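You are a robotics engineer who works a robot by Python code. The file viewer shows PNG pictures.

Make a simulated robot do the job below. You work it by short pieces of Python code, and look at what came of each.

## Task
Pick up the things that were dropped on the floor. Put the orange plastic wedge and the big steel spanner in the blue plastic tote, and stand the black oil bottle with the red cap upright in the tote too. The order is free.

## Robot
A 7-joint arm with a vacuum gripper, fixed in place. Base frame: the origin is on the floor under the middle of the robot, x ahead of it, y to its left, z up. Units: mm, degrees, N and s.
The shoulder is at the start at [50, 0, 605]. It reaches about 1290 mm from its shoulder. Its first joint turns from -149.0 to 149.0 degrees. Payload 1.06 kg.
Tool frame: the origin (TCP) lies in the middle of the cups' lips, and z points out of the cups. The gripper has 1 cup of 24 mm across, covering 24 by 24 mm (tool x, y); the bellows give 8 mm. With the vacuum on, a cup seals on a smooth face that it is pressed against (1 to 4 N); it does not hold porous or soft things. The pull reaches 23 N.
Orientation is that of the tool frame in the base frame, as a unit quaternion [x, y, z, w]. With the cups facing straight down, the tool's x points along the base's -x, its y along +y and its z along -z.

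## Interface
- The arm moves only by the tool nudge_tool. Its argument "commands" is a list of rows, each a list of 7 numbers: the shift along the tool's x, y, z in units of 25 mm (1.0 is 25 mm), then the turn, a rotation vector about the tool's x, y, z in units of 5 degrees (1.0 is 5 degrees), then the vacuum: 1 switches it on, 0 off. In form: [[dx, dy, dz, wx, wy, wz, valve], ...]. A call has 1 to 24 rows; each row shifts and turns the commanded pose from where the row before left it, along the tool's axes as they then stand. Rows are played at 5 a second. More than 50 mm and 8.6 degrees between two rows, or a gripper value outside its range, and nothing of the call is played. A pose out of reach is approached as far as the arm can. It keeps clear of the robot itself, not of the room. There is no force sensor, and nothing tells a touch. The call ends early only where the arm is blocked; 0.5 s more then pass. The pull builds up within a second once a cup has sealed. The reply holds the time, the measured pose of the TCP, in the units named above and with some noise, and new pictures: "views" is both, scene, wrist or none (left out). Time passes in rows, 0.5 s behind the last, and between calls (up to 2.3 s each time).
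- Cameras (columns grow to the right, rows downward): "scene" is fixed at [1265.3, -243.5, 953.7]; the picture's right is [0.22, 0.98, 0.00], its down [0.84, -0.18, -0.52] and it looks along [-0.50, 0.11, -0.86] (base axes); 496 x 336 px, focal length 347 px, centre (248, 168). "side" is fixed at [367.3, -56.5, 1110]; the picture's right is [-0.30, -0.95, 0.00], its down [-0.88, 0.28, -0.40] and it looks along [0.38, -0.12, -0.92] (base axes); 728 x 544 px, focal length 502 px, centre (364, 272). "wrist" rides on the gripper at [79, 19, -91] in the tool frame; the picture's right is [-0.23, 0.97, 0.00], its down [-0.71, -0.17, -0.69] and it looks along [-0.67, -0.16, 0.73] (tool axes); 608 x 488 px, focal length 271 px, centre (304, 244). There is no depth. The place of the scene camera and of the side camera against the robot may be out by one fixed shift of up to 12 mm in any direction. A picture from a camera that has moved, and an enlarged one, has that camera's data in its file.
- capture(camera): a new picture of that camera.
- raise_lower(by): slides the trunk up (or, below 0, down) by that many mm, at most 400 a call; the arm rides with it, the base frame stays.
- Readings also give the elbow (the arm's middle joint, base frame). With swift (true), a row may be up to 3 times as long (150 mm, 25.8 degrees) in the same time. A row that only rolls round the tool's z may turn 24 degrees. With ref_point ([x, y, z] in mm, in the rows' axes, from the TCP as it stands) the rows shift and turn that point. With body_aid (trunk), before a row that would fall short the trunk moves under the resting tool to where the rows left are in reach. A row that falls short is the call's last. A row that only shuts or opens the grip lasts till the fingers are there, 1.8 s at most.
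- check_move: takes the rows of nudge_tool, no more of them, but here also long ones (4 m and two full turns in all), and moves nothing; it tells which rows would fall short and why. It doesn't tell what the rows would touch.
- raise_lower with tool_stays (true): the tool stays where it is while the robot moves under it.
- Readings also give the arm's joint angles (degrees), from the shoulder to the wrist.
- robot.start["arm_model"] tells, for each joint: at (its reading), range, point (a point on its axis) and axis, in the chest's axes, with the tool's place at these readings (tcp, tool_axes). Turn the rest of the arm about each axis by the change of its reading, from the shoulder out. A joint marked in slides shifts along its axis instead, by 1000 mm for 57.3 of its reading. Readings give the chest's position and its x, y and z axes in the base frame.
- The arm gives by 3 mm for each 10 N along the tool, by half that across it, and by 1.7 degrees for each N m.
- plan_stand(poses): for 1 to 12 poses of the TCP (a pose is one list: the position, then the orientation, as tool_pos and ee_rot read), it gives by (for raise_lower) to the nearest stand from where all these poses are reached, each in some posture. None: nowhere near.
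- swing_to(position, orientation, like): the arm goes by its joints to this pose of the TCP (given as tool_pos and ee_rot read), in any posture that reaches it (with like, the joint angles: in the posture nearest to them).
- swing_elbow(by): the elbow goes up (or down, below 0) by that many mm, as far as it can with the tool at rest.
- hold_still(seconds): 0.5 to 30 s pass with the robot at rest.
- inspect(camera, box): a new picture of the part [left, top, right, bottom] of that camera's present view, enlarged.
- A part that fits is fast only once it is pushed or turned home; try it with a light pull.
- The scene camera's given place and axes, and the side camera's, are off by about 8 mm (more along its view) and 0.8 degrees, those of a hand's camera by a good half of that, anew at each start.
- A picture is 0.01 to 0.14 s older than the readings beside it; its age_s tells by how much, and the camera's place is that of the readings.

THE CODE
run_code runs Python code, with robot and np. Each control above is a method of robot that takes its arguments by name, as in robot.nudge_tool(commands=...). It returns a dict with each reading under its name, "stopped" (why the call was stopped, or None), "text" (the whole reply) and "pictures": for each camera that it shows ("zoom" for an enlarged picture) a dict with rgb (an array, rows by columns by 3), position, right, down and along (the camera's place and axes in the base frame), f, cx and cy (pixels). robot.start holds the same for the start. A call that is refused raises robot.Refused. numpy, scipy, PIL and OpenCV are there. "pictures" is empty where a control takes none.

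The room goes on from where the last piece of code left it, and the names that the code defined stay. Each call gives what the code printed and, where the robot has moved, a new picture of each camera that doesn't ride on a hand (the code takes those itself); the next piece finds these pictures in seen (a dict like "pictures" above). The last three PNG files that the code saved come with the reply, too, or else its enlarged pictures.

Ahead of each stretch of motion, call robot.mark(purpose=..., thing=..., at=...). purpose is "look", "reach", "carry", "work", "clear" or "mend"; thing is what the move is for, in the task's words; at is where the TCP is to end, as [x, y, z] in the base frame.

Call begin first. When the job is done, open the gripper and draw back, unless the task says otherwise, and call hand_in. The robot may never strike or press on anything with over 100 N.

Request:
begin()

```text
The code runs in /workdir/runs/start0.
clock: 0.0
tool_pos: [476.1, -606.1, 325.8]
ee_rot: [0.0, 1.0, 0.0, 0.0]
joint angles: [54.9, 83.5, 8.3, 7.0, 0.0, -83.5, -54.9]
elbow: [418.1, -527.1, 529.3]
trunk travel left (down, up): [-100.0, 610.0]
chest position: [-0.3, 0.0, 605.0]
chest axes: [[1.0, 0.0004, 0.0], [-0.0004, 1.0, 0.0001], [0.0, -0.0001, 1.0]]
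at 0 s; pictures: scene, side
```

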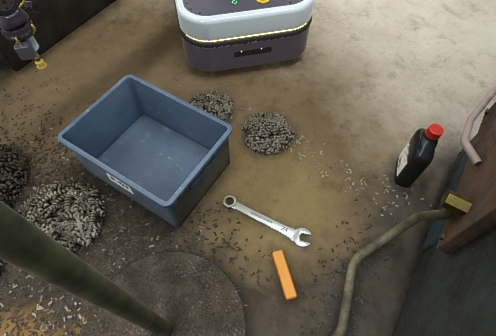

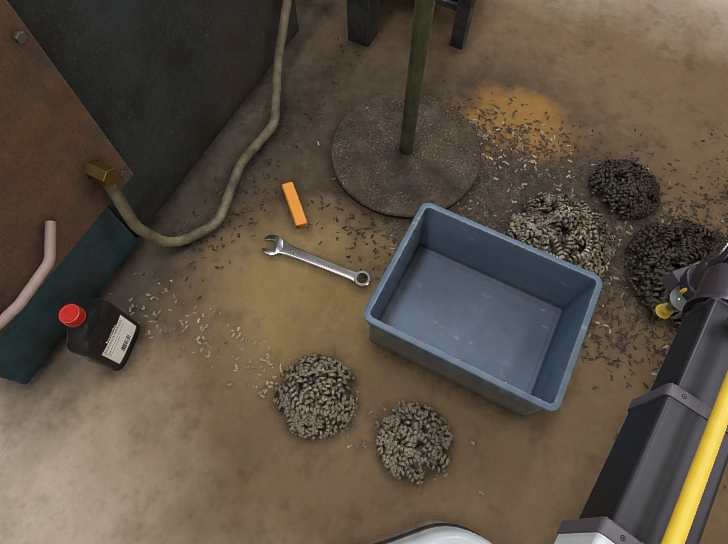

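```python
import json
from PIL import Image
print({k:(v if k!='pictures' else None) for k,v in robot.start.items()})
for k,p in robot.start['pictures'].items():
    print(k,{a:b for a,b in p.items() if a!='rgb'})
def save(p,name,scale=1):
    im=Image.fromarray(np.asarray(p['rgb']).astype(np.uint8))
    if scale!=1: im=im.resize((im.width*scale,im.height*scale),Image.LANCZOS)
    im.save(name)
def meta(p): return {a:b for a,b in p.items() if a!='rgb'}
r=robot.inspect(camera='side',box=[240,160,400,300]); z1=r['pictures']['zoom']; save(z1,'z1.png'); print(meta(z1),z1['rgb'].shape)
r=robot.inspect(camera='scene',box=[205,180,335,310]); z2=r['pictures']['zoom']; save(z2,'z2.png'); print(meta(z2),z2['rgb'].shape)
r=robot.capture(camera='wrist'); w0=r['pictures']['wrist']; save(w0,'w0.png'); print(meta(w0))
```

```text
{'stopped': None, 'text': 'clock: 0.0\ntool_pos: [476.1, -606.1, 325.8]\nee_rot: [0.0, 1.0, 0.0, 0.0]\njoint angles: [54.9, 83.5, 8.3, 7.0, 0.0, -83.5, -54.9]\nelbow: [418.1, -527.1, 529.3]\ntrunk travel left (down, up): [-100.0, 610.0]\nchest position: [-0.3, 0.0, 605.0]\nchest axes: [[1.0, 0.0004, 0.0], [-0.0004, 1.0, 0.0001], [0.0, -0.0001, 1.0]]', 'clock': 0.0, 'tool_pos': [476.1, -606.1, 325.8], 'ee_rot': [0.0, 1.0, 0.0, 0.0], 'joint angles': [54.9, 83.5, 8.3, 7.0, 0.0, -83.5, -54.9], 'elbow': [418.1, -527.1, 529.3], 'trunk travel left (down, up)': [-100.0, 610.0], 'chest position': [-0.3, 0.0, 605.0], 'chest axes': [[1.0, 0.0004, 0.0], [-0.0004, 1.0, 0.0001], [0.0, -0.0001, 1.0]], 'pictures': None, 'arm_model': {'at': [54.92, 83.45, 8.25, 7.0, 0.0, -83.45, -54.94], 'range': [[-147.0, 147.0], [38.0, 138.0], [0.0, 18.0], [0.0, 18.0], [-164.0, 164.0], [-115.0, 115.0], [-172.0, 172.0]], 'point': [[50.0, 0.0, -129.9], [50.0, 0.0, 0.1], [337.8, -409.8, -57.4],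 [418.9, -525.3, -73.6], [418.9, -525.3, -73.6], [476.0, -606.6, -85.0], [476.0, -606.6, -150.0]], 'axis': [[0.0, -0.0001, -1.0], [-0.8184, -0.5747, 0.0], [0.5709, -0.813, -0.114], [0.5709, -0.813, -0.114], [0.5709, -0.813, -0.114], [-0.8184, -0.5747, 0.0001], [0.0, -0.0001, -1.0]], 'slides': [False, False, True, True, False, False, False], 'tcp': [476.0, -606.7, -278.0], 'tool_axes': [[-1.0, -0.0004, 0.0], [-0.0004, 1.0, -0.0001], [0.0, -0.0001, -1.0]]}}
scene {'position': array([1265.3, -243.5,  953.7]), 'right': array([0.2158, 0.9764, 0.    ]), 'down': array([ 0.836 , -0.1848, -0.5167]), 'along': array([-0.5045,  0.1115, -0.8562]), 'f': 346.6, 'cx': 248.0, 'cy': 168.0, 'age_s': 0.022}
wrist {'position': array([ 397. , -586.1,  417.2]), 'right': array([ 0.2336,  0.9723, -0.0017]), 'down': array([ 0.7087, -0.1691,  0.685 ]), 'along': array([ 0.6658, -0.1612, -0.7286]), 'f': 271.0, 'cx': 304.0, 'cy': 244.0, 'age_s': 0.026}
side {'position': array([ 367.3,  -56.5, 1110. ]), 'right': array([-0.3009, -0.9537,  0.    ]), 'down': array([-0.8755,  0.2762, -0.3965]), 'along': array([ 0.3781, -0.1193, -0.918 ]), 'f': 502.4, 'cx': 364.0, 'cy': 272.0, 'age_s': 0.036}
{'position': array([ 367.3,  -56.5, 1110. ]), 'right': array([-0.3009, -0.9537,  0.    ]), 'down': array([-0.8755,  0.2762, -0.3965]), 'along': array([ 0.3781, -0.1193, -0.918 ]), 'f': 1952.2, 'cx': 535.0, 'cy': 435.2, 'age_s': 0.036} (544, 728, 3)
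{'position': array([1265.3, -243.5,  953.7]), 'right': array([0.2158, 0.9764, 0.    ]), 'down': array([ 0.836 , -0.1848, -0.5167]), 'along': array([-0.5045,  0.1115, -0.8562]), 'f': 895.9, 'cx': 191.1, 'cy': -31.0, 'age_s': 0.022} (336, 496, 3)
{'position': array([ 397. , -586.1,  417.2]), 'right': array([ 0.2336,  0.9723, -0.0017]), 'down': array([ 0.7087, -0.1691,  0.685 ]), 'along': array([ 0.6658, -0.1612, -0.7286]), 'f': 271.0, 'cx': 304.0, 'cy': 244.0, 'age_s': 0.026}
at 0 s; pictures: z1.png, z2.png, w0.png
```

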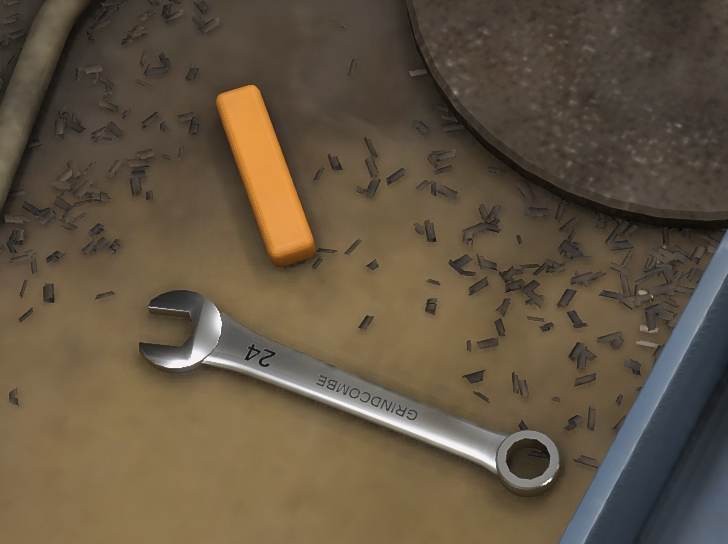

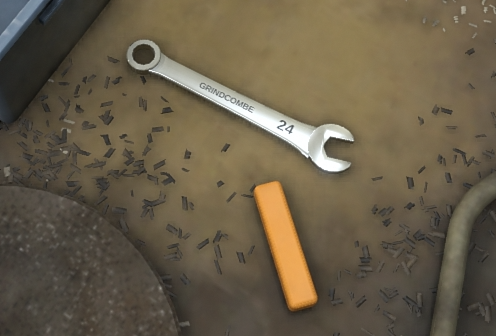

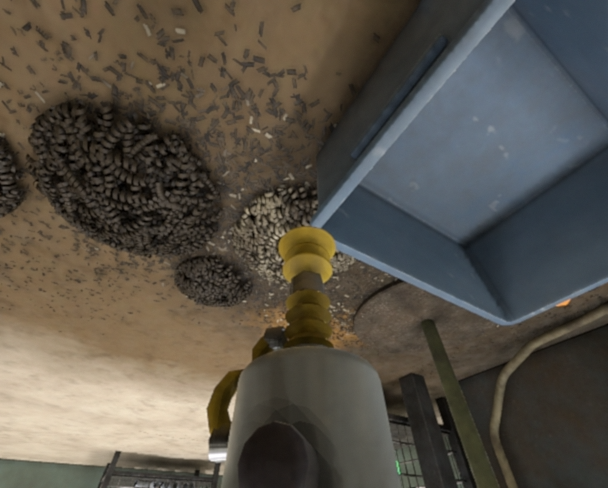

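```python
r=robot.inspect(camera='side',box=[40,285,160,375]); z3=r['pictures']['zoom']; save(z3,'z3.png'); print(meta(z3),z3['rgb'].shape)
r=robot.inspect(camera='scene',box=[365,115,475,190]); z4=r['pictures']['zoom']; save(z4,'z4.png',2); print(meta(z4),z4['rgb'].shape)
r=robot.inspect(camera='side',box=[330,190,640,422]); z5=r['pictures']['zoom']; save(z5,'z5.png'); print(meta(z5),z5['rgb'].shape)
```

```text
{'position': array([ 367.3,  -56.5, 1110. ]), 'right': array([-0.3009, -0.9537,  0.    ]), 'down': array([-0.8755,  0.2762, -0.3965]), 'along': array([ 0.3781, -0.1193, -0.918 ]), 'f': 3036.7, 'cx': 1959.7, 'cy': -78.6, 'age_s': 0.036} (544, 728, 3)
{'position': array([1265.3, -243.5,  953.7]), 'right': array([0.2158, 0.9764, 0.    ]), 'down': array([ 0.836 , -0.1848, -0.5167]), 'along': array([-0.5045,  0.1115, -0.8562]), 'f': 1552.9, 'cx': -522.6, 'cy': 237.4, 'age_s': 0.022} (336, 496, 3)
{'position': array([ 367.3,  -56.5, 1110. ]), 'right': array([-0.3009, -0.9537,  0.    ]), 'down': array([-0.8755,  0.2762, -0.3965]), 'along': array([ 0.3781, -0.1193, -0.918 ]), 'f': 1178.0, 'cx': 80.3, 'cy': 192.3, 'age_s': 0.036} (544, 728, 3)
at 0 s; pictures: z3.png, z4.png, z5.png
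```

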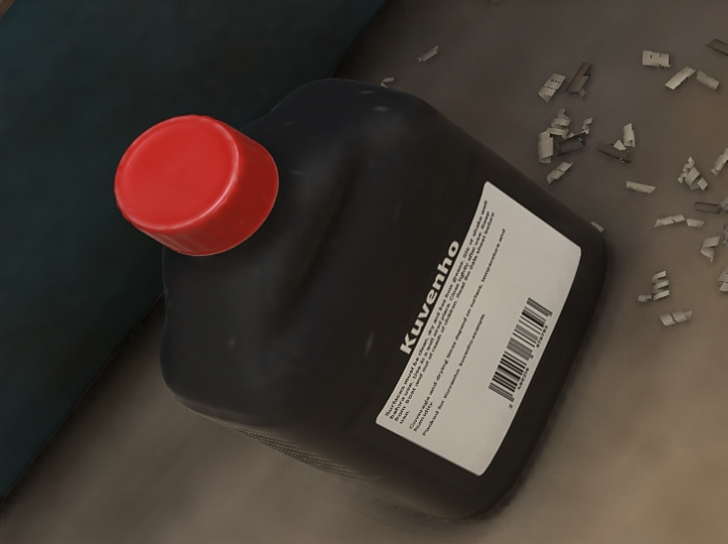

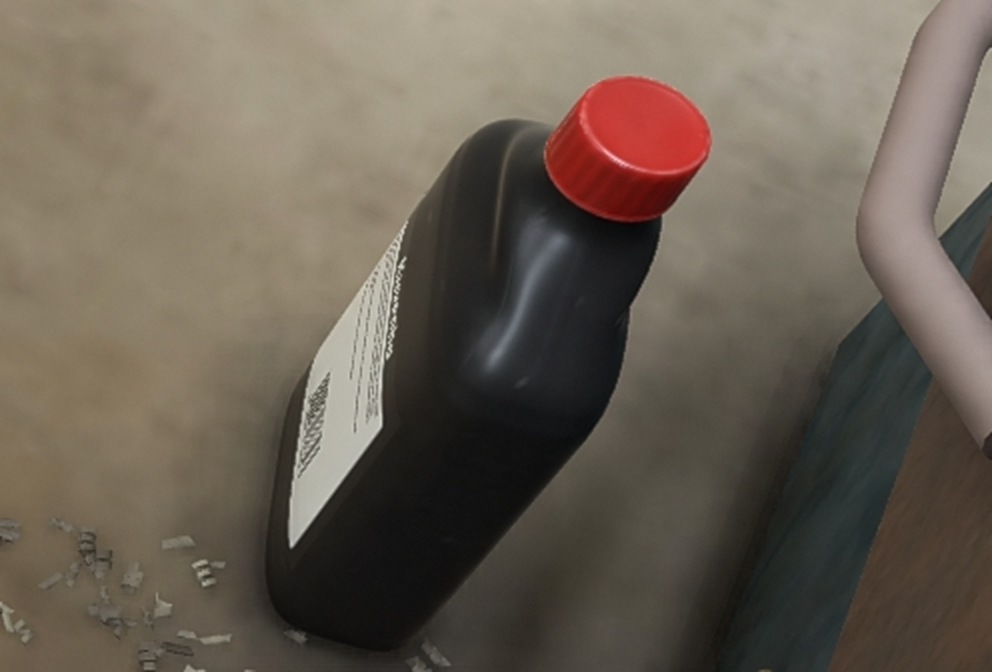

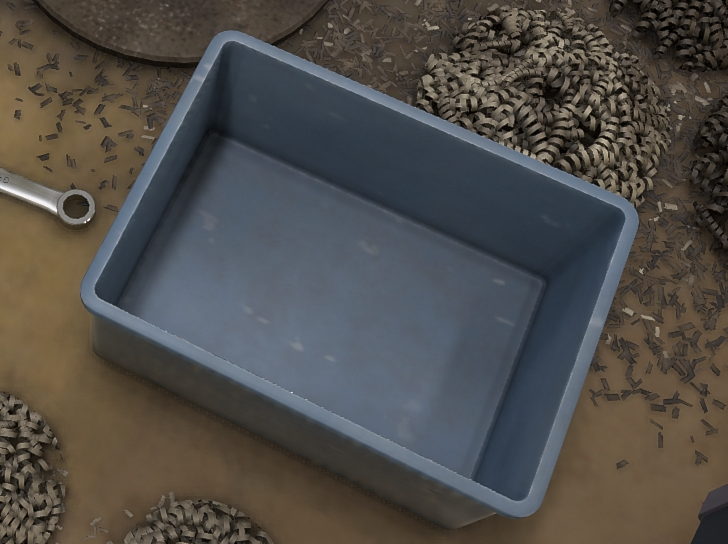

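```python
r=robot.inspect(camera='scene',box=[50,70,290,230]); z6=r['pictures']['zoom']; save(z6,'z6.png',2); print(meta(z6),z6['rgb'].shape)
def ray(p,u,v):
    d=np.array(p['along'])+np.array(p['right'])*(u-p['cx'])/p['f']+np.array(p['down'])*(v-p['cy'])/p['f']
    return np.array(p['position'],float),d/np.linalg.norm(d)
def onz(p,u,v,z):
    o,d=ray(p,u,v); return o+d*(z-o[2])/d[2]
def tri(*obs):
    A=np.zeros((3,3));b=np.zeros(3);R=[]
    for p,u,v in obs:
        o,d=ray(p,u,v);M=np.eye(3)-np.outer(d,d);A+=M;b+=M@o;R.append((o,M))
    x=np.linalg.solve(A,b)
    return x.round(1),[round(float(np.linalg.norm(M@(x-o))),1) for o,M in R]
def proj(p,x):
    q=np.array(x,float)-p['position'];z=q@p['along']
    return np.array([p['cx']+p['f']*(q@p['right'])/z,p['cy']+p['f']*(q@p['down'])/z])
np.set_printoptions(suppress=True,precision=2)
print('cap',tri((z3,177,170),(z4,645/2,125/2)))
print('ring',tri((z1,528,459),(z2,143,54)))
print('24',tri((z1,261,355),(z2,286,127)))
print('jaw tips',tri((z1,148,306),(z2,351,166)),tri((z1,139,345),(z2,354,140)))
print('wedge far',tri((z1,238,92),(z2,303,305)))
print('wedge near',tri((z1,293,250),(z2,268,185)))
r=robot.inspect(camera='side',box=[250,174,340,234]); z7=r['pictures']['zoom']; save(z7,'z7.png')
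r=robot.inspect(camera='scene',box=[250,246,332,302]); z8=r['pictures']['zoom']; save(z8,'z8.png',2)
```

```text
{'position': array([1265.3, -243.5,  953.7]), 'right': array([0.2158, 0.9764, 0.    ]), 'down': array([ 0.836 , -0.1848, -0.5167]), 'along': array([-0.5045,  0.1115, -0.8562]), 'f': 716.4, 'cx': 409.2, 'cy': 205.2, 'age_s': 0.022} (336, 496, 3)
cap (array([819.9, 375.3, 215.5]), [3.9, 3.9])
ring (array([ 808.1, -195.6,    4.3]), [4.4, 4.4])
24 (array([928.9, -56. ,  -1.7]), [3.6, 3.6])
jaw tips (array([986.6,   3.7,  -6.7]), [4.4, 4.4]) (array([959.5,  15.3,  -3.6]), [4.3, 4.3])
wedge far (array([1118.1,  -90.7,    5.7]), [4.7, 4.7])
wedge near (array([991.2, -94.3,   6.3]), [3.7, 3.7])
at 0 s; pictures: z6.png, z7.png, z8.png
```

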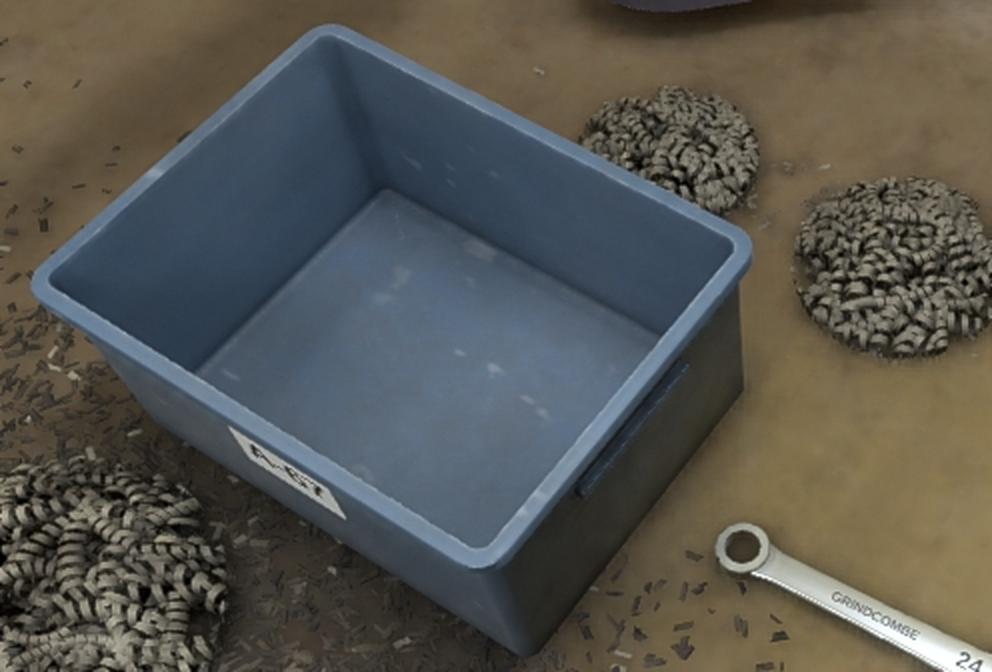

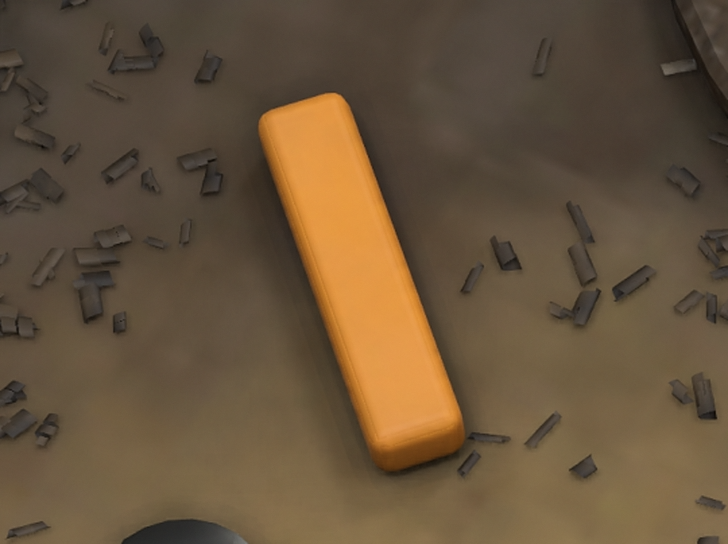

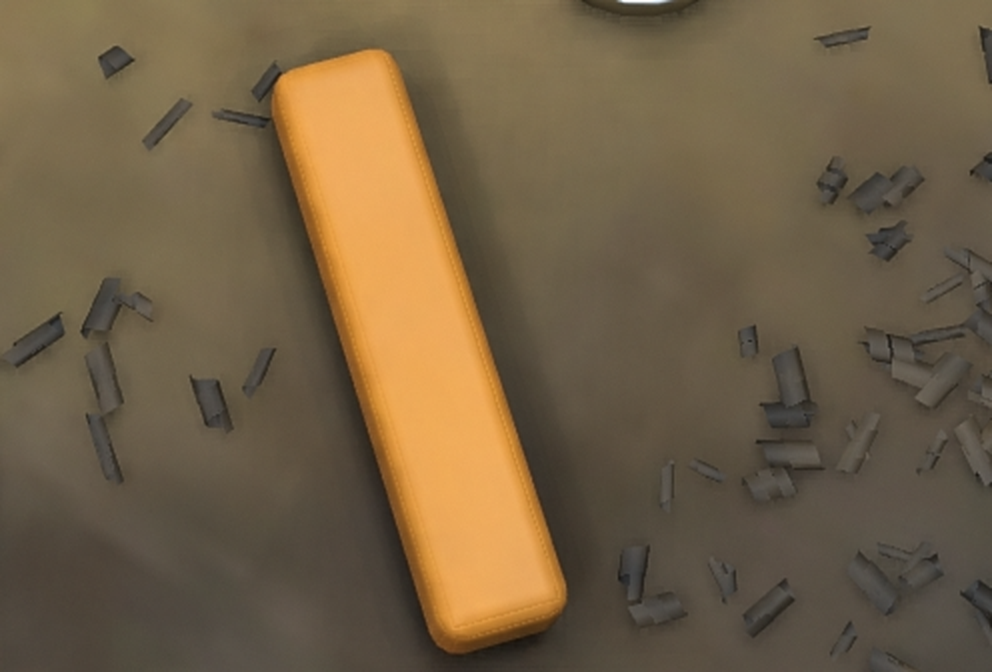

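```python
r=robot.inspect(camera='side',box=[628,270,728,345]); z9=r['pictures']['zoom']; save(z9,'z9.png'); print(meta(z9))
r=robot.inspect(camera='scene',box=[0,20,82,76]); z10=r['pictures']['zoom']; save(z10,'z10.png',2); print(meta(z10))
r=robot.inspect(camera='wrist',box=[254,205,364,293]); z11=r['pictures']['zoom']; save(z11,'z11.png'); print(meta(z11))
T0=np.array([476.1,-606.1,325.8])
print(proj(z9,T0),proj(z10,T0)*2,proj(z11,T0))
```

```text
{'position': array([ 367.3,  -56.5, 1110. ]), 'right': array([-0.3 , -0.95,  0.  ]), 'down': array([-0.88,  0.28, -0.4 ]), 'along': array([ 0.38, -0.12, -0.92]), 'f': 3644.0, 'cx': -1912.2, 'cy': 14.5, 'age_s': 0.036}
{'position': array([1265.3, -243.5,  953.7]), 'right': array([0.22, 0.98, 0.  ]), 'down': array([ 0.84, -0.18, -0.52]), 'along': array([-0.5 ,  0.11, -0.86]), 'f': 2079.8, 'cx': 1488.0, 'cy': 888.0, 'age_s': 0.022}
{'position': array([ 397. , -586.1,  417.2]), 'right': array([ 0.23,  0.97, -0.  ]), 'down': array([ 0.71, -0.17,  0.69]), 'along': array([ 0.67, -0.16, -0.73]), 'f': 1497.7, 'cx': 276.4, 'cy': 216.4, 'age_s': 0.026}
[254.17 296.12] [539.92 529.38] [266.46 177.65]
at 0 s; pictures: z9.png, z10.png, z11.png
```

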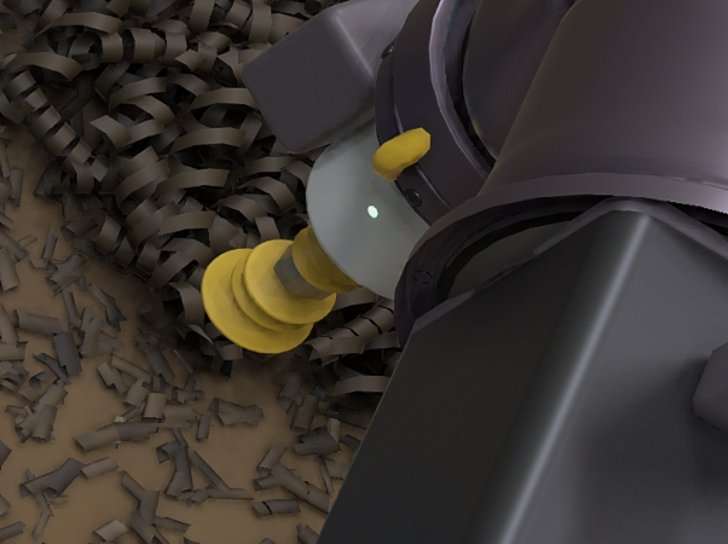

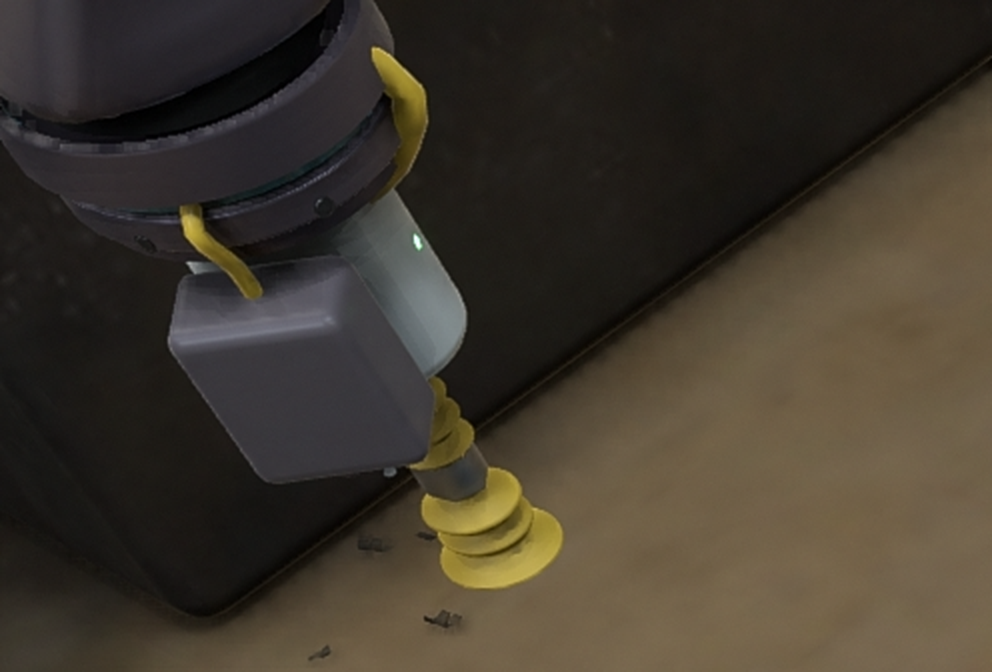

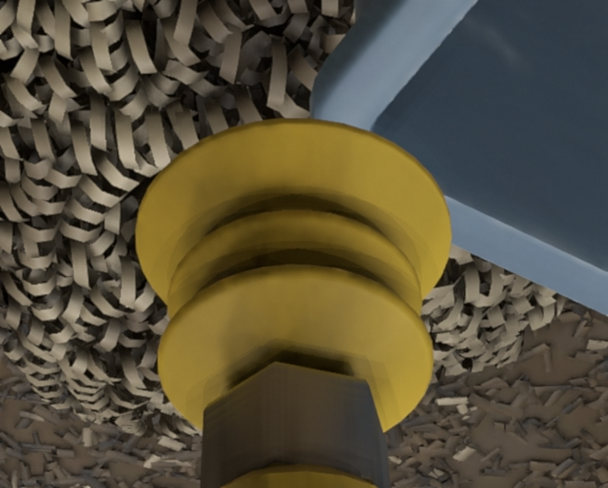

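```python
import cv2
def mosaic(cam,W,H,n,S):
    base=robot.capture(camera=cam)['pictures'][cam]
    out=np.zeros((H*S,W*S,3),np.uint8)
    for i in range(n):
        for j in range(n):
            box=[round(W*i/n),round(H*j/n),round(W*(i+1)/n),round(H*(j+1)/n)]
            z=robot.inspect(camera=cam,box=box)['pictures']['zoom']
            k=base['f']*S/z['f']
            # continuous coords (pixel centre = +0.5)
            M=np.array([[k,0,base['cx']*S-k*z['cx']+0.5*k-0.5],[0,k,base['cy']*S-k*z['cy']+0.5*k-0.5]])
            w=cv2.warpAffine(np.asarray(z['rgb']).astype(np.uint8),M,(W*S,H*S),flags=cv2.INTER_LINEAR,borderMode=cv2.BORDER_REPLICATE)
            out[box[1]*S:box[3]*S,box[0]*S:box[2]*S]=w[box[1]*S:box[3]*S,box[0]*S:box[2]*S]
    p=dict(base);p['rgb']=out;p['f']=base['f']*S;p['cx']=base['cx']*S;p['cy']=base['cy']*S
    return p
SD=mosaic('side',728,544,4,4)
SC=mosaic('scene',496,336,4,4)
def rect(p,x0,x1,y0,y1,z=0,res=1.0):
    # rows: x from x1 down to x0 ; cols: y from y1 down to y0
    xs=np.arange(x1,x0,-res);ys=np.arange(y1,y0,-res)
    X,Y=np.meshgrid(xs,ys,indexing='ij')
    Q=np.stack([X,Y,np.full_like(X,z,dtype=float)],-1)-p['position']
    d=Q@p['along'];d=np.where(d>1,d,np.nan)
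    u=p['cx']+p['f']*(Q@p['right'])/d-0.5;v=p['cy']+p['f']*(Q@p['down'])/d-0.5
    return cv2.remap(np.asarray(p['rgb']).astype(np.uint8),np.nan_to_num(u,nan=-9).astype(np.float32),np.nan_to_num(v,nan=-9).astype(np.float32),cv2.INTER_LINEAR)
A=rect(SD,200.,1300.,-900.,600.);B=rect(SC,200.,1300.,-900.,600.)
Image.fromarray(A).save('A.png');Image.fromarray(B).save('B.png')
print(robot.capture(camera='wrist')['text'])
```

```text
taken
at 0 s; pictures: A.png, B.png
```

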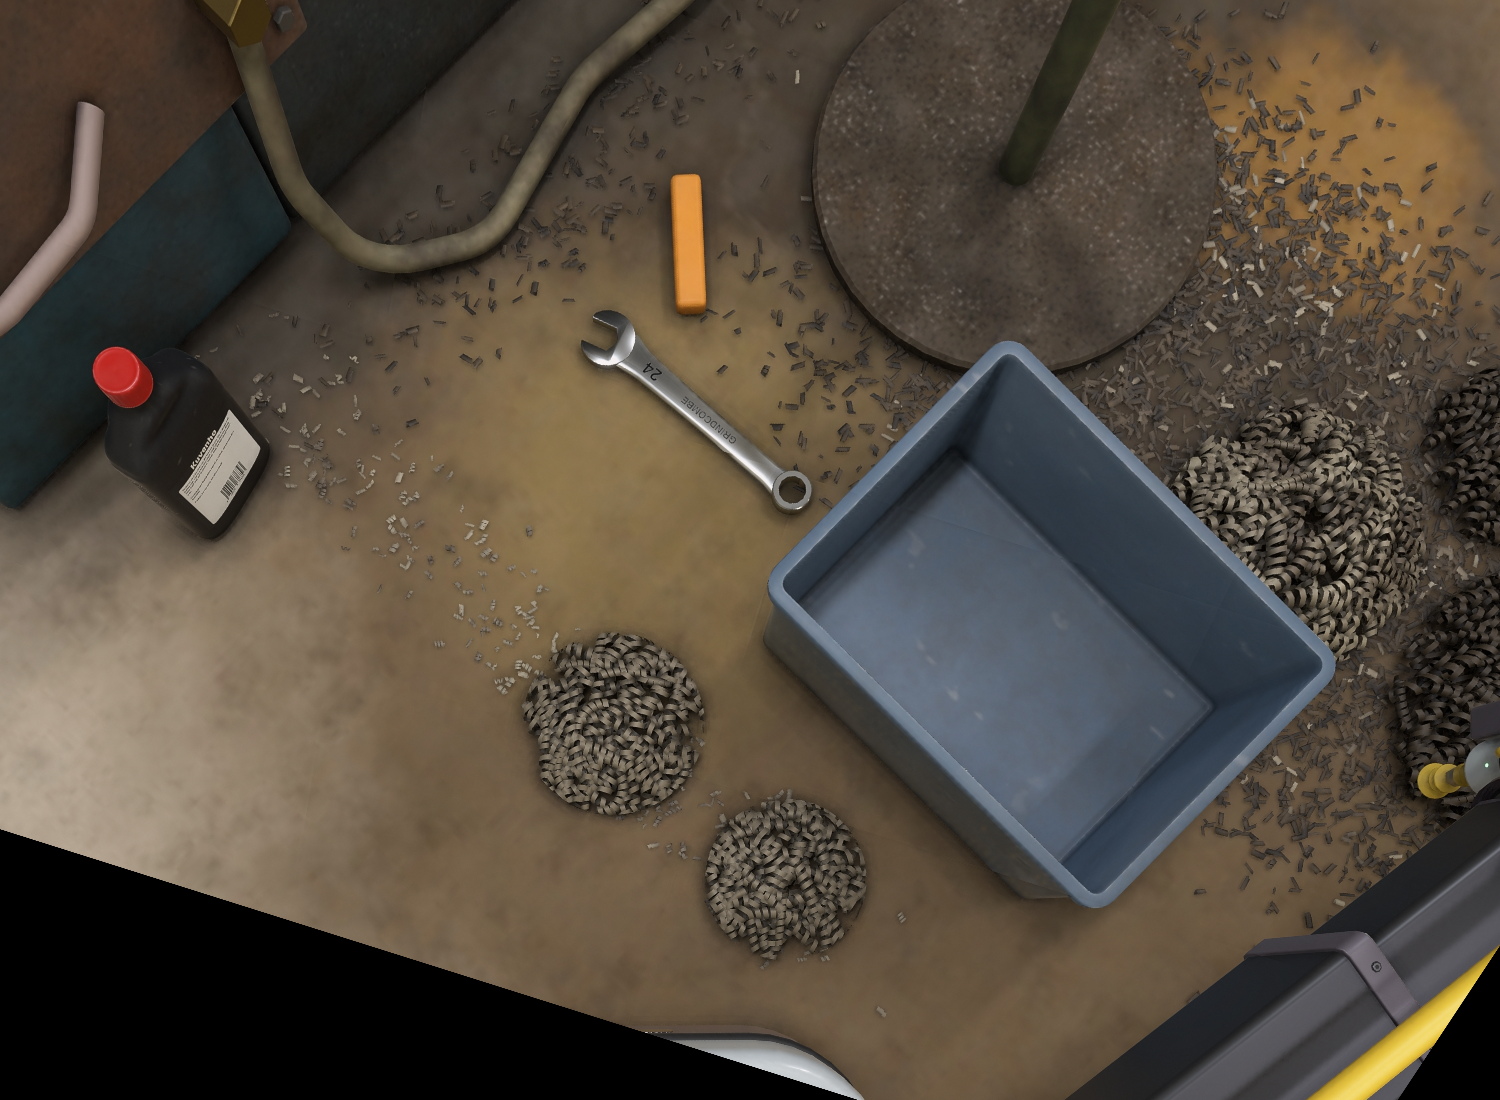

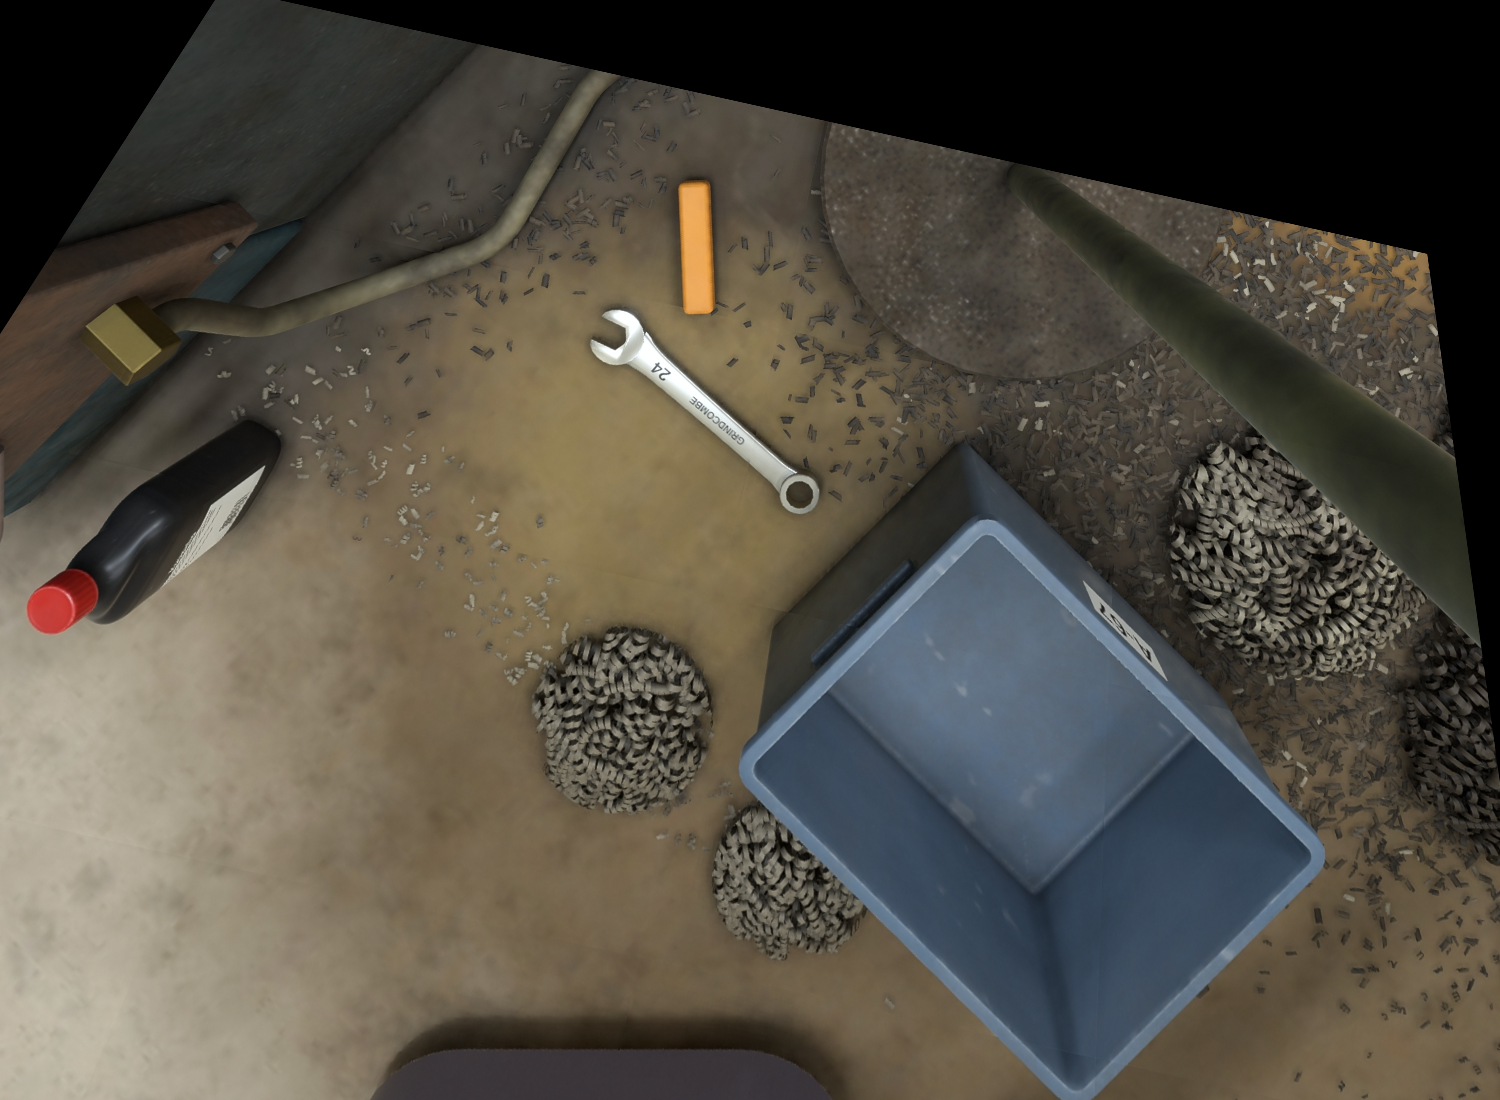

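```python
W0=mosaic('wrist',608,488,3,3)
def hp(I):
    g=cv2.cvtColor(I,cv2.COLOR_RGB2GRAY).astype(np.float32)
    g=np.log(g+10)
    return cv2.GaussianBlur(g,(0,0),1.0)-cv2.GaussianBlur(g,(0,0),6)
def match(pa,pb,x0,x1,y0,y1,z=0,res=1.0,half=22,S=25,step=30,thr=0.6):
    A=rect(pa,x0,x1,y0,y1,z,res);B=rect(pb,x0,x1,y0,y1,z,res)
    a=hp(A);b=hp(B);out=[]
    for i in range(half+S,A.shape[0]-half-S,step):
        for j in range(half+S,A.shape[1]-half-S,step):
            if (A[i-half:i+half+1,j-half:j+half+1].sum(-1)==0).any() or (B[i-half-S:i+half+S+1,j-half-S:j+half+S+1].sum(-1)==0).any(): continue
            t=a[i-half:i+half+1,j-half:j+half+1]
            if t.std()<0.02: continue
            gy,gx=np.gradient(t);ev=np.linalg.eigvalsh([[np.sum(gx*gx),np.sum(gx*gy)],[np.sum(gx*gy),np.sum(gy*gy)]])
            if ev[0]/ev[1]<0.35: continue
            c=cv2.matchTemplate(b[i-half-S:i+half+S+1,j-half-S:j+half+S+1],t,cv2.TM_CCOEFF_NORMED)
            k,l=np.unravel_index(c.argmax(),c.shape)
            if c[k,l]<thr or k in(0,2*S) or l in (0,2*S): continue
            dk=0.5*(c[k-1,l]-c[k+1,l])/(c[k-1,l]-2*c[k,l]+c[k+1,l]);dl=0.5*(c[k,l-1]-c[k,l+1])/(c[k,l-1]-2*c[k,l]+c[k,l+1])
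            Pa=np.array([x1-i*res,y1-j*res,z]);Pb=np.array([x1-(i+k-S+dk)*res,y1-(j+l-S+dl)*res,z])
            out.append((proj(pa,Pa),proj(pb,Pb),Pa,Pb,c[k,l]))
    return out
m1=match(SD,SC,200.,1300.,-900.,600.)
m2=match(SD,W0,100.,1300.,-1100.,0.,S=30)
m3=match(SC,W0,100.,1300.,-1100.,0.,S=30)
print(len(m1),len(m2),len(m3))
for m in (m1[::6],m2,m3):
    for q in m: print(q[2][:2],(q[3]-q[2])[:2],round(q[4],2))
    print()
Image.fromarray(rect(W0,200.,1300.,-900.,600.)).save('C.png')
```

```text
208 127 41
[1193.  103.] [  6.82 -11.19] 0.81
[1133.   13.] [  6.64 -11.08] 0.71
[1103.  163.] [  7.62 -11.74] 0.73
[1103. -167.] [  7.71 -10.34] 0.78
[1073. -257.] [-9.91 -7.11] 0.98
[1073. -437.] [-10.56  -7.61] 0.61
[1043. -167.] [  6.93 -10.23] 0.95
[1043. -407.] [-10.3  -7.6] 0.97
[1013. -137.] [  7.34 -10.29] 0.91
[1013. -377.] [-10.26  -7.3 ] 0.98
[1013. -647.] [  5.15 -11.06] 0.95
[983. 103.] [  7.85 -11.28] 0.97
[ 983. -317.] [-9.45 -7.2 ] 0.69
[ 983. -497.] [-10.57  -7.82] 0.92
[953. 283.] [  7.85 -12.15] 0.81
[953.  43.] [ 9.04 -5.91] 0.63
[ 953. -707.] [  4.7  -11.16] 0.84
[923. 253.] [  7.98 -12.12] 0.9
[ 923. -167.] [ 7.34 -9.96] 0.95
[ 923. -557.] [  5.35 -10.24] 0.8
[893. 223.] [  8.09 -11.48] 0.82
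[ 893. -257.] [ 7.14 -9.8 ] 0.96
[863. 283.] [  8.24 -12.23] 0.77
[ 863. -227.] [  7.61 -10.13] 0.92
[833. 253.] [  8.9  -11.93] 0.7
[803. 523.] [-2.16  3.92] 0.63
[ 803. -167.] [-3.97 -7.95] 0.66
[773. 193.] [  8.23 -11.23] 0.83
[743. 223.] [  7.86 -10.71] 0.72
[713. 133.] [  9.04 -10.47] 0.65
[653.  73.] [  8.74 -10.41] 0.78
[ 563. -707.] [  5.38 -10.07] 0.72
[ 533. -767.] [  5.   -10.61] 0.78
[ 473. -107.] [-2.78 -5.98] 0.63
[ 443. -737.] [  5.24 -10.22] 0.85

[1248. -112.] [ 9.6  -3.17] 0.65
[1248. -142.] [ 9.13 -2.84] 0.79
[1248. -202.] [ 9.49 -2.64] 0.78
[1248. -592.] [ 9.11 -7.58] 0.71
[1248. -622.] [10.4  -7.15] 0.86
[1218.  -52.] [ 9.8  -2.03] 0.68
[1218.  -82.] [ 9.25 -3.44] 0.8
[1218. -592.] [ 9.82 -6.36] 0.66
[1218. -622.] [10.55 -6.71] 0.84
[1218. -652.] [ 9.97 -6.84] 0.84
[1188.  -52.] [ 9.82 -2.37] 0.8
[1188.  -82.] [ 9.71 -2.98] 0.72
[1188. -622.] [ 9.26 -5.46] 0.77
[1188. -652.] [ 9.52 -6.6 ] 0.85
[1158. -622.] [ 9.21 -5.45] 0.66
[1158. -652.] [ 9.49 -6.4 ] 0.87
[1158. -682.] [ 9.94 -6.35] 0.67
[1128. -622.] [ 9.48 -5.45] 0.6
[1128. -652.] [ 9.36 -5.82] 0.81
[1098. -652.] [ 9.   -5.76] 0.81
[1068. -412.] [29.2  12.25] 0.94
[1068. -442.] [29.22 11.61] 0.93
[1068. -472.] [29.29  9.7 ] 0.92
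[1068. -502.] [29.04  8.76] 0.93
[1068. -532.] [28.99  7.71] 0.93
[1068. -562.] [29.01  6.14] 0.94
[1068. -622.] [ 8.92 -4.92] 0.67
[1068. -652.] [ 8.98 -5.34] 0.73
[1068. -862.] [ 7.74 -9.77] 0.62
[1068. -892.] [  8.71 -10.01] 0.74
[1038. -412.] [28.7  12.27] 0.72
[1038. -442.] [28.25 11.68] 0.94
[1038. -472.] [28.16  9.91] 0.93
[1038. -502.] [28.23  8.98] 0.93
[1038. -532.] [28.14  7.74] 0.92
[1038. -562.] [28.03  6.52] 0.84
[1038. -622.] [ 8.77 -4.75] 0.81
[1038. -652.] [ 9.16 -4.98] 0.79
[1038. -802.] [ 8.28 -8.03] 0.75
[1038. -832.] [ 8.68 -8.65] 0.85
[1038. -862.] [ 8.65 -9.14] 0.84
[1038. -892.] [ 7.94 -9.24] 0.89
[1038. -922.] [ 8.5  -9.98] 0.9
[1038. -952.] [  8.72 -10.35] 0.86
[1008. -442.] [27.06 11.75] 0.79
[1008. -472.] [27.01 10.65] 0.94
[1008. -502.] [27.07  9.17] 0.94
[1008. -532.] [26.9   7.86] 0.94
[1008. -622.] [ 8.46 -4.77] 0.78
[1008. -652.] [ 8.48 -4.95] 0.74
[1008. -802.] [ 7.99 -8.04] 0.77
[1008. -832.] [ 8.1  -8.24] 0.86
[1008. -862.] [ 8.32 -8.56] 0.85
[1008. -892.] [ 7.94 -9.2 ] 0.95
[1008. -922.] [  8.41 -10.08] 0.9
[1008. -952.] [  8.51 -10.46] 0.89
[ 1008. -1012.] [  7.91 -12.89] 0.72
[ 978. -472.] [26.07 10.92] 0.75
[ 978. -502.] [26.37  9.75] 0.64
[ 978. -592.] [ 8.58 -3.55] 0.74
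[ 978. -622.] [ 8.54 -4.02] 0.83
[ 978. -802.] [ 7.87 -7.3 ] 0.89
[ 978. -832.] [ 7.83 -7.77] 0.88
[ 978. -862.] [ 7.99 -8.69] 0.84
[ 978. -892.] [ 7.57 -8.76] 0.85
[ 978. -922.] [ 7.72 -9.75] 0.84
[ 978. -952.] [ 7.91 -9.72] 0.8
[ 978. -982.] [  7.78 -11.53] 0.86
[  978. -1012.] [  7.32 -11.69] 0.8
[ 948. -562.] [ 8.3 -3.2] 0.68
[ 948. -592.] [ 8.07 -3.67] 0.72
[ 948. -622.] [ 8.33 -4.04] 0.85
[ 948. -802.] [ 7.68 -6.93] 0.87
[ 948. -832.] [ 7.72 -7.69] 0.86
[  948. -1012.] [  7.02 -11.19] 0.92
[  948. -1042.] [  7.01 -12.22] 0.9
[ 918. -532.] [ 8.04 -2.52] 0.77
[ 918. -562.] [ 7.88 -3.17] 0.76
[ 918. -592.] [ 8.26 -4.13] 0.7
[ 918. -622.] [ 7.72 -3.96] 0.79
[ 918. -742.] [ 7.42 -5.82] 0.61
[ 918. -772.] [ 7.35 -6.18] 0.88
[ 918. -802.] [ 7.39 -6.67] 0.86
[  918. -1042.] [  6.64 -12.03] 0.94
[ 888. -562.] [ 7.65 -2.49] 0.68
[ 888. -772.] [ 7.71 -6.1 ] 0.65
[ 888. -802.] [ 7.53 -6.75] 0.86
[  888. -1042.] [  5.84 -12.14] 0.95
[ 858. -382.] [-17.58 -27.32] 0.64
[  858. -1042.] [  5.99 -11.8 ] 0.94
[ 828. -352.] [11.25  5.73] 0.71
[  828. -1042.] [  5.25 -11.58] 0.94
[  798. -1012.] [  4.63 -11.4 ] 0.65
[  798. -1042.] [  4.84 -11.67] 0.95
[ 768. -322.] [10.18  4.54] 0.88
[  768. -1012.] [  4.36 -10.7 ] 0.94
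[  768. -1042.] [  4.25 -11.37] 0.93
[ 738. -292.] [9.68 4.83] 0.88
[  738. -1042.] [  3.82 -11.12] 0.83
[ 618. -772.] [ 3.94 -3.95] 0.85
[ 618. -892.] [23.2  -6.27] 0.61
[ 588. -712.] [ 3.23 -2.75] 0.68
[ 588. -742.] [ 3.13 -3.41] 0.87
[ 588. -772.] [ 3.5  -3.97] 0.78
[ 588. -802.] [ 8.14 -2.88] 0.68
[ 558. -712.] [ 3.02 -2.74] 0.91
[ 558. -742.] [ 2.81 -3.31] 0.91
[ 558. -772.] [ 2.97 -3.84] 0.87
[ 558. -802.] [ 7.47 -2.18] 0.67
[ 528. -682.] [ 2.8 -2. ] 0.94
[ 528. -712.] [ 2.57 -2.54] 0.93
[ 528. -742.] [ 2.25 -3.18] 0.94
[ 528. -772.] [ 2.08 -3.75] 0.91
[ 498. -652.] [ 2.61 -1.37] 0.89
[ 498. -682.] [ 2.33 -1.91] 0.96
[ 498. -712.] [ 2.04 -2.24] 0.96
[ 498. -742.] [ 1.85 -3.15] 0.97
[ 498. -772.] [ 1.59 -3.61] 0.92
[ 468. -622.] [ 2.06 -0.73] 0.94
[ 468. -652.] [ 1.85 -1.23] 0.96
[ 468. -682.] [ 1.79 -1.76] 0.96
[ 468. -712.] [ 1.59 -2.13] 0.95
[ 468. -742.] [ 1.46 -2.83] 0.95
[ 468. -772.] [ 0.97 -3.38] 0.95
[ 468. -802.] [ 0.72 -3.95] 0.79
[ 438. -742.] [ 0.97 -2.75] 0.97
[ 438. -772.] [ 0.46 -3.25] 0.79

[1038. -262.] [ -4.98 -28.02] 0.73
[1038. -622.] [2.89 5.87] 0.72
[1038. -652.] [3.55 6.17] 0.82
[1038. -682.] [3.73 6.16] 0.67
[1008. -622.] [2.87 6.06] 0.65
[1008. -652.] [3.22 6.09] 0.74
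[1008. -802.] [2.47 4.35] 0.66
[ 978. -802.] [2.28 4.49] 0.67
[ 948. -802.] [3.15 5.13] 0.84
[ 918. -562.] [2.27 7.73] 0.71
[ 918. -802.] [2.82 5.21] 0.83
[ 828. -412.] [-6.11  4.08] 0.67
[ 798. -442.] [-12.38  -1.63] 0.6
[ 618. -352.] [ 2.27 13.19] 0.97
[ 618. -652.] [-0.93  7.92] 0.73
[ 618. -772.] [-0.79  6.58] 0.66
[ 588. -382.] [ 2.12 13.13] 0.98
[ 588. -652.] [-1.71  9.04] 0.66
[ 588. -682.] [-1.71  7.95] 0.66
[ 588. -712.] [-2.25  7.59] 0.7
[ 588. -742.] [-2.23  7.49] 0.67
[ 588. -772.] [-1.69  6.89] 0.66
[ 558. -682.] [-2.27  8.15] 0.78
[ 558. -712.] [-2.75  7.77] 0.79
[ 558. -742.] [-2.74  7.56] 0.73
[ 558. -772.] [-2.39  6.95] 0.68
[ 528. -682.] [-2.59  7.98] 0.77
[ 528. -712.] [-2.92  7.82] 0.86
[ 528. -742.] [-3.02  7.32] 0.8
[ 528. -772.] [-3.18  7.06] 0.76
[ 498. -712.] [-3.64  8.21] 0.69
[ 498. -742.] [-3.79  7.39] 0.83
[ 498. -772.] [-3.88  7.28] 0.83
[ 468. -742.] [-4.07  7.37] 0.78
[ 468. -772.] [-4.18  7.25] 0.85
[ 468. -802.] [-4.16  6.86] 0.9
[ 438. -742.] [-4.96  7.74] 0.73
[ 438. -772.] [-4.59  7.48] 0.88
[ 438. -802.] [-4.34  7.01] 0.88
[ 438. -832.] [-4.8   6.68] 0.86
[ 408. -862.] [-5.62  6.3 ] 0.9
at 0 s; pictures: C.png
```

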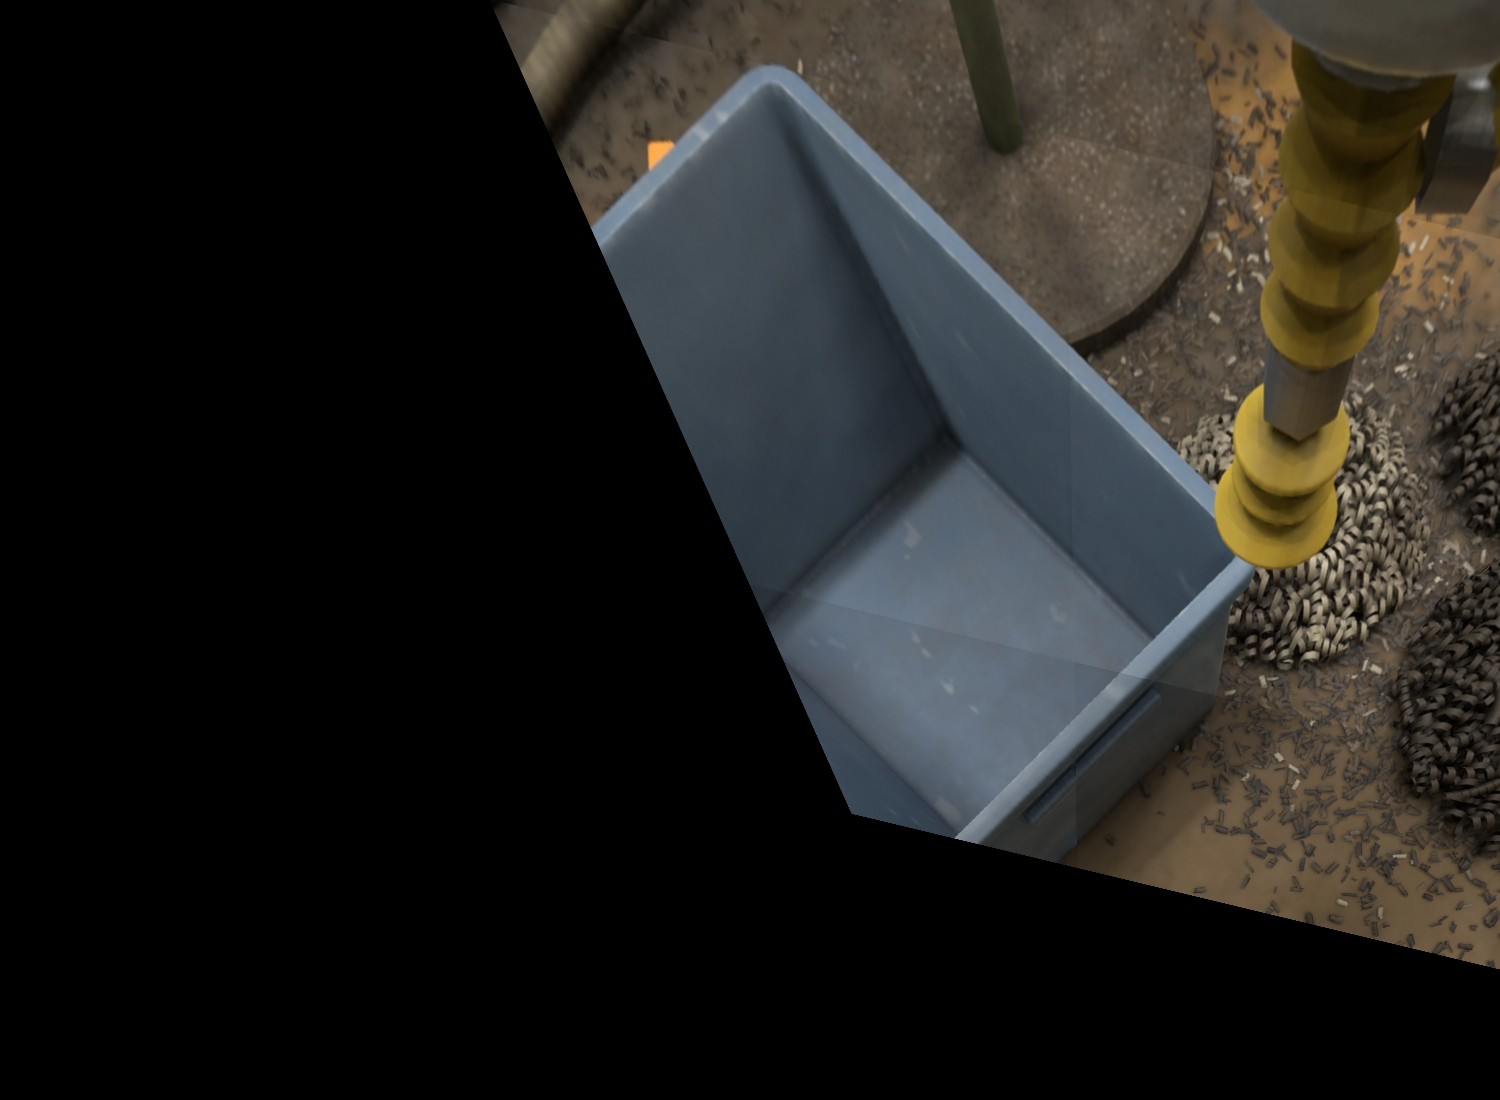

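```python
from scipy.spatial.transform import Rotation as Rot
from scipy.optimize import least_squares
def adj(p,d):
    R=Rot.from_rotvec(np.radians(d[3:6])).as_matrix();q=dict(p)
    q['position']=np.array(p['position'])+d[:3]
    M=np.array([p['right'],p['down'],p['along']]);U,_,Vt=np.linalg.svd(M);M=U@Vt
    for i,k in enumerate(('right','down','along')): q[k]=R@M[i]
    return q
def onzv(p,uv,z):
    uv=np.atleast_2d(uv);d=p['along']+np.outer((uv[:,0]-p['cx'])/p['f'],p['right'])+np.outer((uv[:,1]-p['cy'])/p['f'],p['down'])
    return p['position']+d*((z-p['position'][2])/d[:,2])[:,None]
def lipedge(p,c,a0,a1,rmax):
    I=np.asarray(p['rgb']).astype(np.float32)
    Yw=(np.minimum(I[...,0],I[...,1])-I[...,2])/(I.sum(-1)+30)
    Yw=cv2.GaussianBlur(Yw,(0,0),0.8);out=[]
    from scipy.ndimage import map_coordinates
    for a in np.radians(np.linspace(a0,a1,24)):
        rr=np.arange(rmax*0.4,rmax,0.25);u=c[0]+rr*np.cos(a);v=c[1]+rr*np.sin(a)
        s=map_coordinates(Yw,[v-0.5,u-0.5],order=1);g=np.diff(s);k=g.argmin();out.append([(u[k]+u[k+1])/2,(v[k]+v[k+1])/2])
    return np.array(out)
e9=lipedge(z9,(256,300),40,250,70);e10=lipedge(z10,(251,273),-45,170,42);e11=lipedge(z11,(294,222),-200,20,175)
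vis=[]
for p,e in((z9,e9),(z10,e10),(z11,e11)):
    I=np.asarray(p['rgb']).astype(np.uint8).copy()
    for q in e: cv2.circle(I,(int(q[0]),int(q[1])),1,(255,0,0),-1)
    vis.append(cv2.resize(I,(728,544)))
Image.fromarray(np.hstack(vis)).save('v.png')
def ondisc(P): return np.hypot(P[0]-1120,P[1]+415)<240
def intote(P): return (P[0]<960 and P[0]>380 and -740<P[1]<-160 and not (P[0]>830 and P[1]>-330) and not (P[0]<600 and P[1]<-610) and not (P[0]>880 and P[1]<-500))
f1=[q for q in m1 if not ondisc(q[2]) and not intote(q[2]) and 3<(q[3]-q[2])[0]<10 and -14<(q[3]-q[2])[1]<-8.5]
f2=[q for q in m2 if not ondisc(q[2]) and not intote(q[2]) and 0<(q[3]-q[2])[0]<11 and q[4]>0.7 and not (540<q[2][0]<640 and q[2][1]<-790)]
f3=[q for q in m3 if not ondisc(q[2]) and not intote(q[2]) and q[4]>0.7]
d1=[q for q in m1 if np.hypot(q[2][0]-1120,q[2][1]+415)<170 and q[4]>0.85]
d2=[q for q in m2 if np.hypot(q[2][0]-1120,q[2][1]+415)<170 and q[4]>0.85]
def arr(m): return np.array([q[0] for q in m]),np.array([q[1] for q in m])
def resid(x):
    sd=adj(SD,x[0:6]);sc=adj(SC,x[6:12]);w=adj(W0,x[12:18]);sh=x[18:21];rc=x[21];zd=x[22]
    r=[]
    for m,a,b,z in((f1,sd,sc,0.5),(f2,sd,w,0.5),(f3,sc,w,0.5),(d1,sd,sc,zd),(d2,sd,w,zd)):
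        ua,ub=arr(m);r.append(((onzv(a,ua,z)-onzv(b,ub,z))[:,:2]/0.5).ravel())
    for p,e,d,s in((z9,e9,x[0:6],0.5),(z10,e10,x[6:12],0.5),(z11,e11,x[12:18],0.2)):
        P=onzv(adj(p,d),e,T0[2]+0.5);r.append((np.hypot(P[:,0]-T0[0],P[:,1]-T0[1])-rc)/s)
    r+=[(x[0:3]-sh)/6,x[3:6]/0.6,(x[6:9]-sh)/6,x[9:12]/0.6,x[12:15]/3.5,x[15:18]/0.4,sh/6,[(rc-12.3)/0.5]]
    return np.concatenate(r)
x0=np.zeros(23);x0[21]=12;x0[22]=15
s=least_squares(resid,x0,loss='soft_l1');X=s.x
print(X[0:6],X[6:12],X[12:18],X[18:],np.sqrt(np.mean(resid(X)**2)),len(f1),len(f2),len(f3))
print(np.sqrt(np.diag(np.linalg.inv(s.jac.T@s.jac))))
```

```text
[ 4.78  2.68  1.1  -0.09  0.07 -0.29] [-1.59  2.61  0.79  0.27  0.14 -0.17] [-1.88 -2.49 -6.14  0.23 -0.18  0.2 ] [ 0.93  1.78  0.63 12.7  19.58] 0.6406455824966719 149 79 22
[2.62 0.7  0.61 0.02 0.02 0.27 1.83 3.69 0.58 0.02 0.02 0.27 0.15 0.39
 0.18 0.01 0.02 0.27 4.11 3.75 3.5  0.06 0.11]
at 0 s; pictures: none, as the robot has not moved
```

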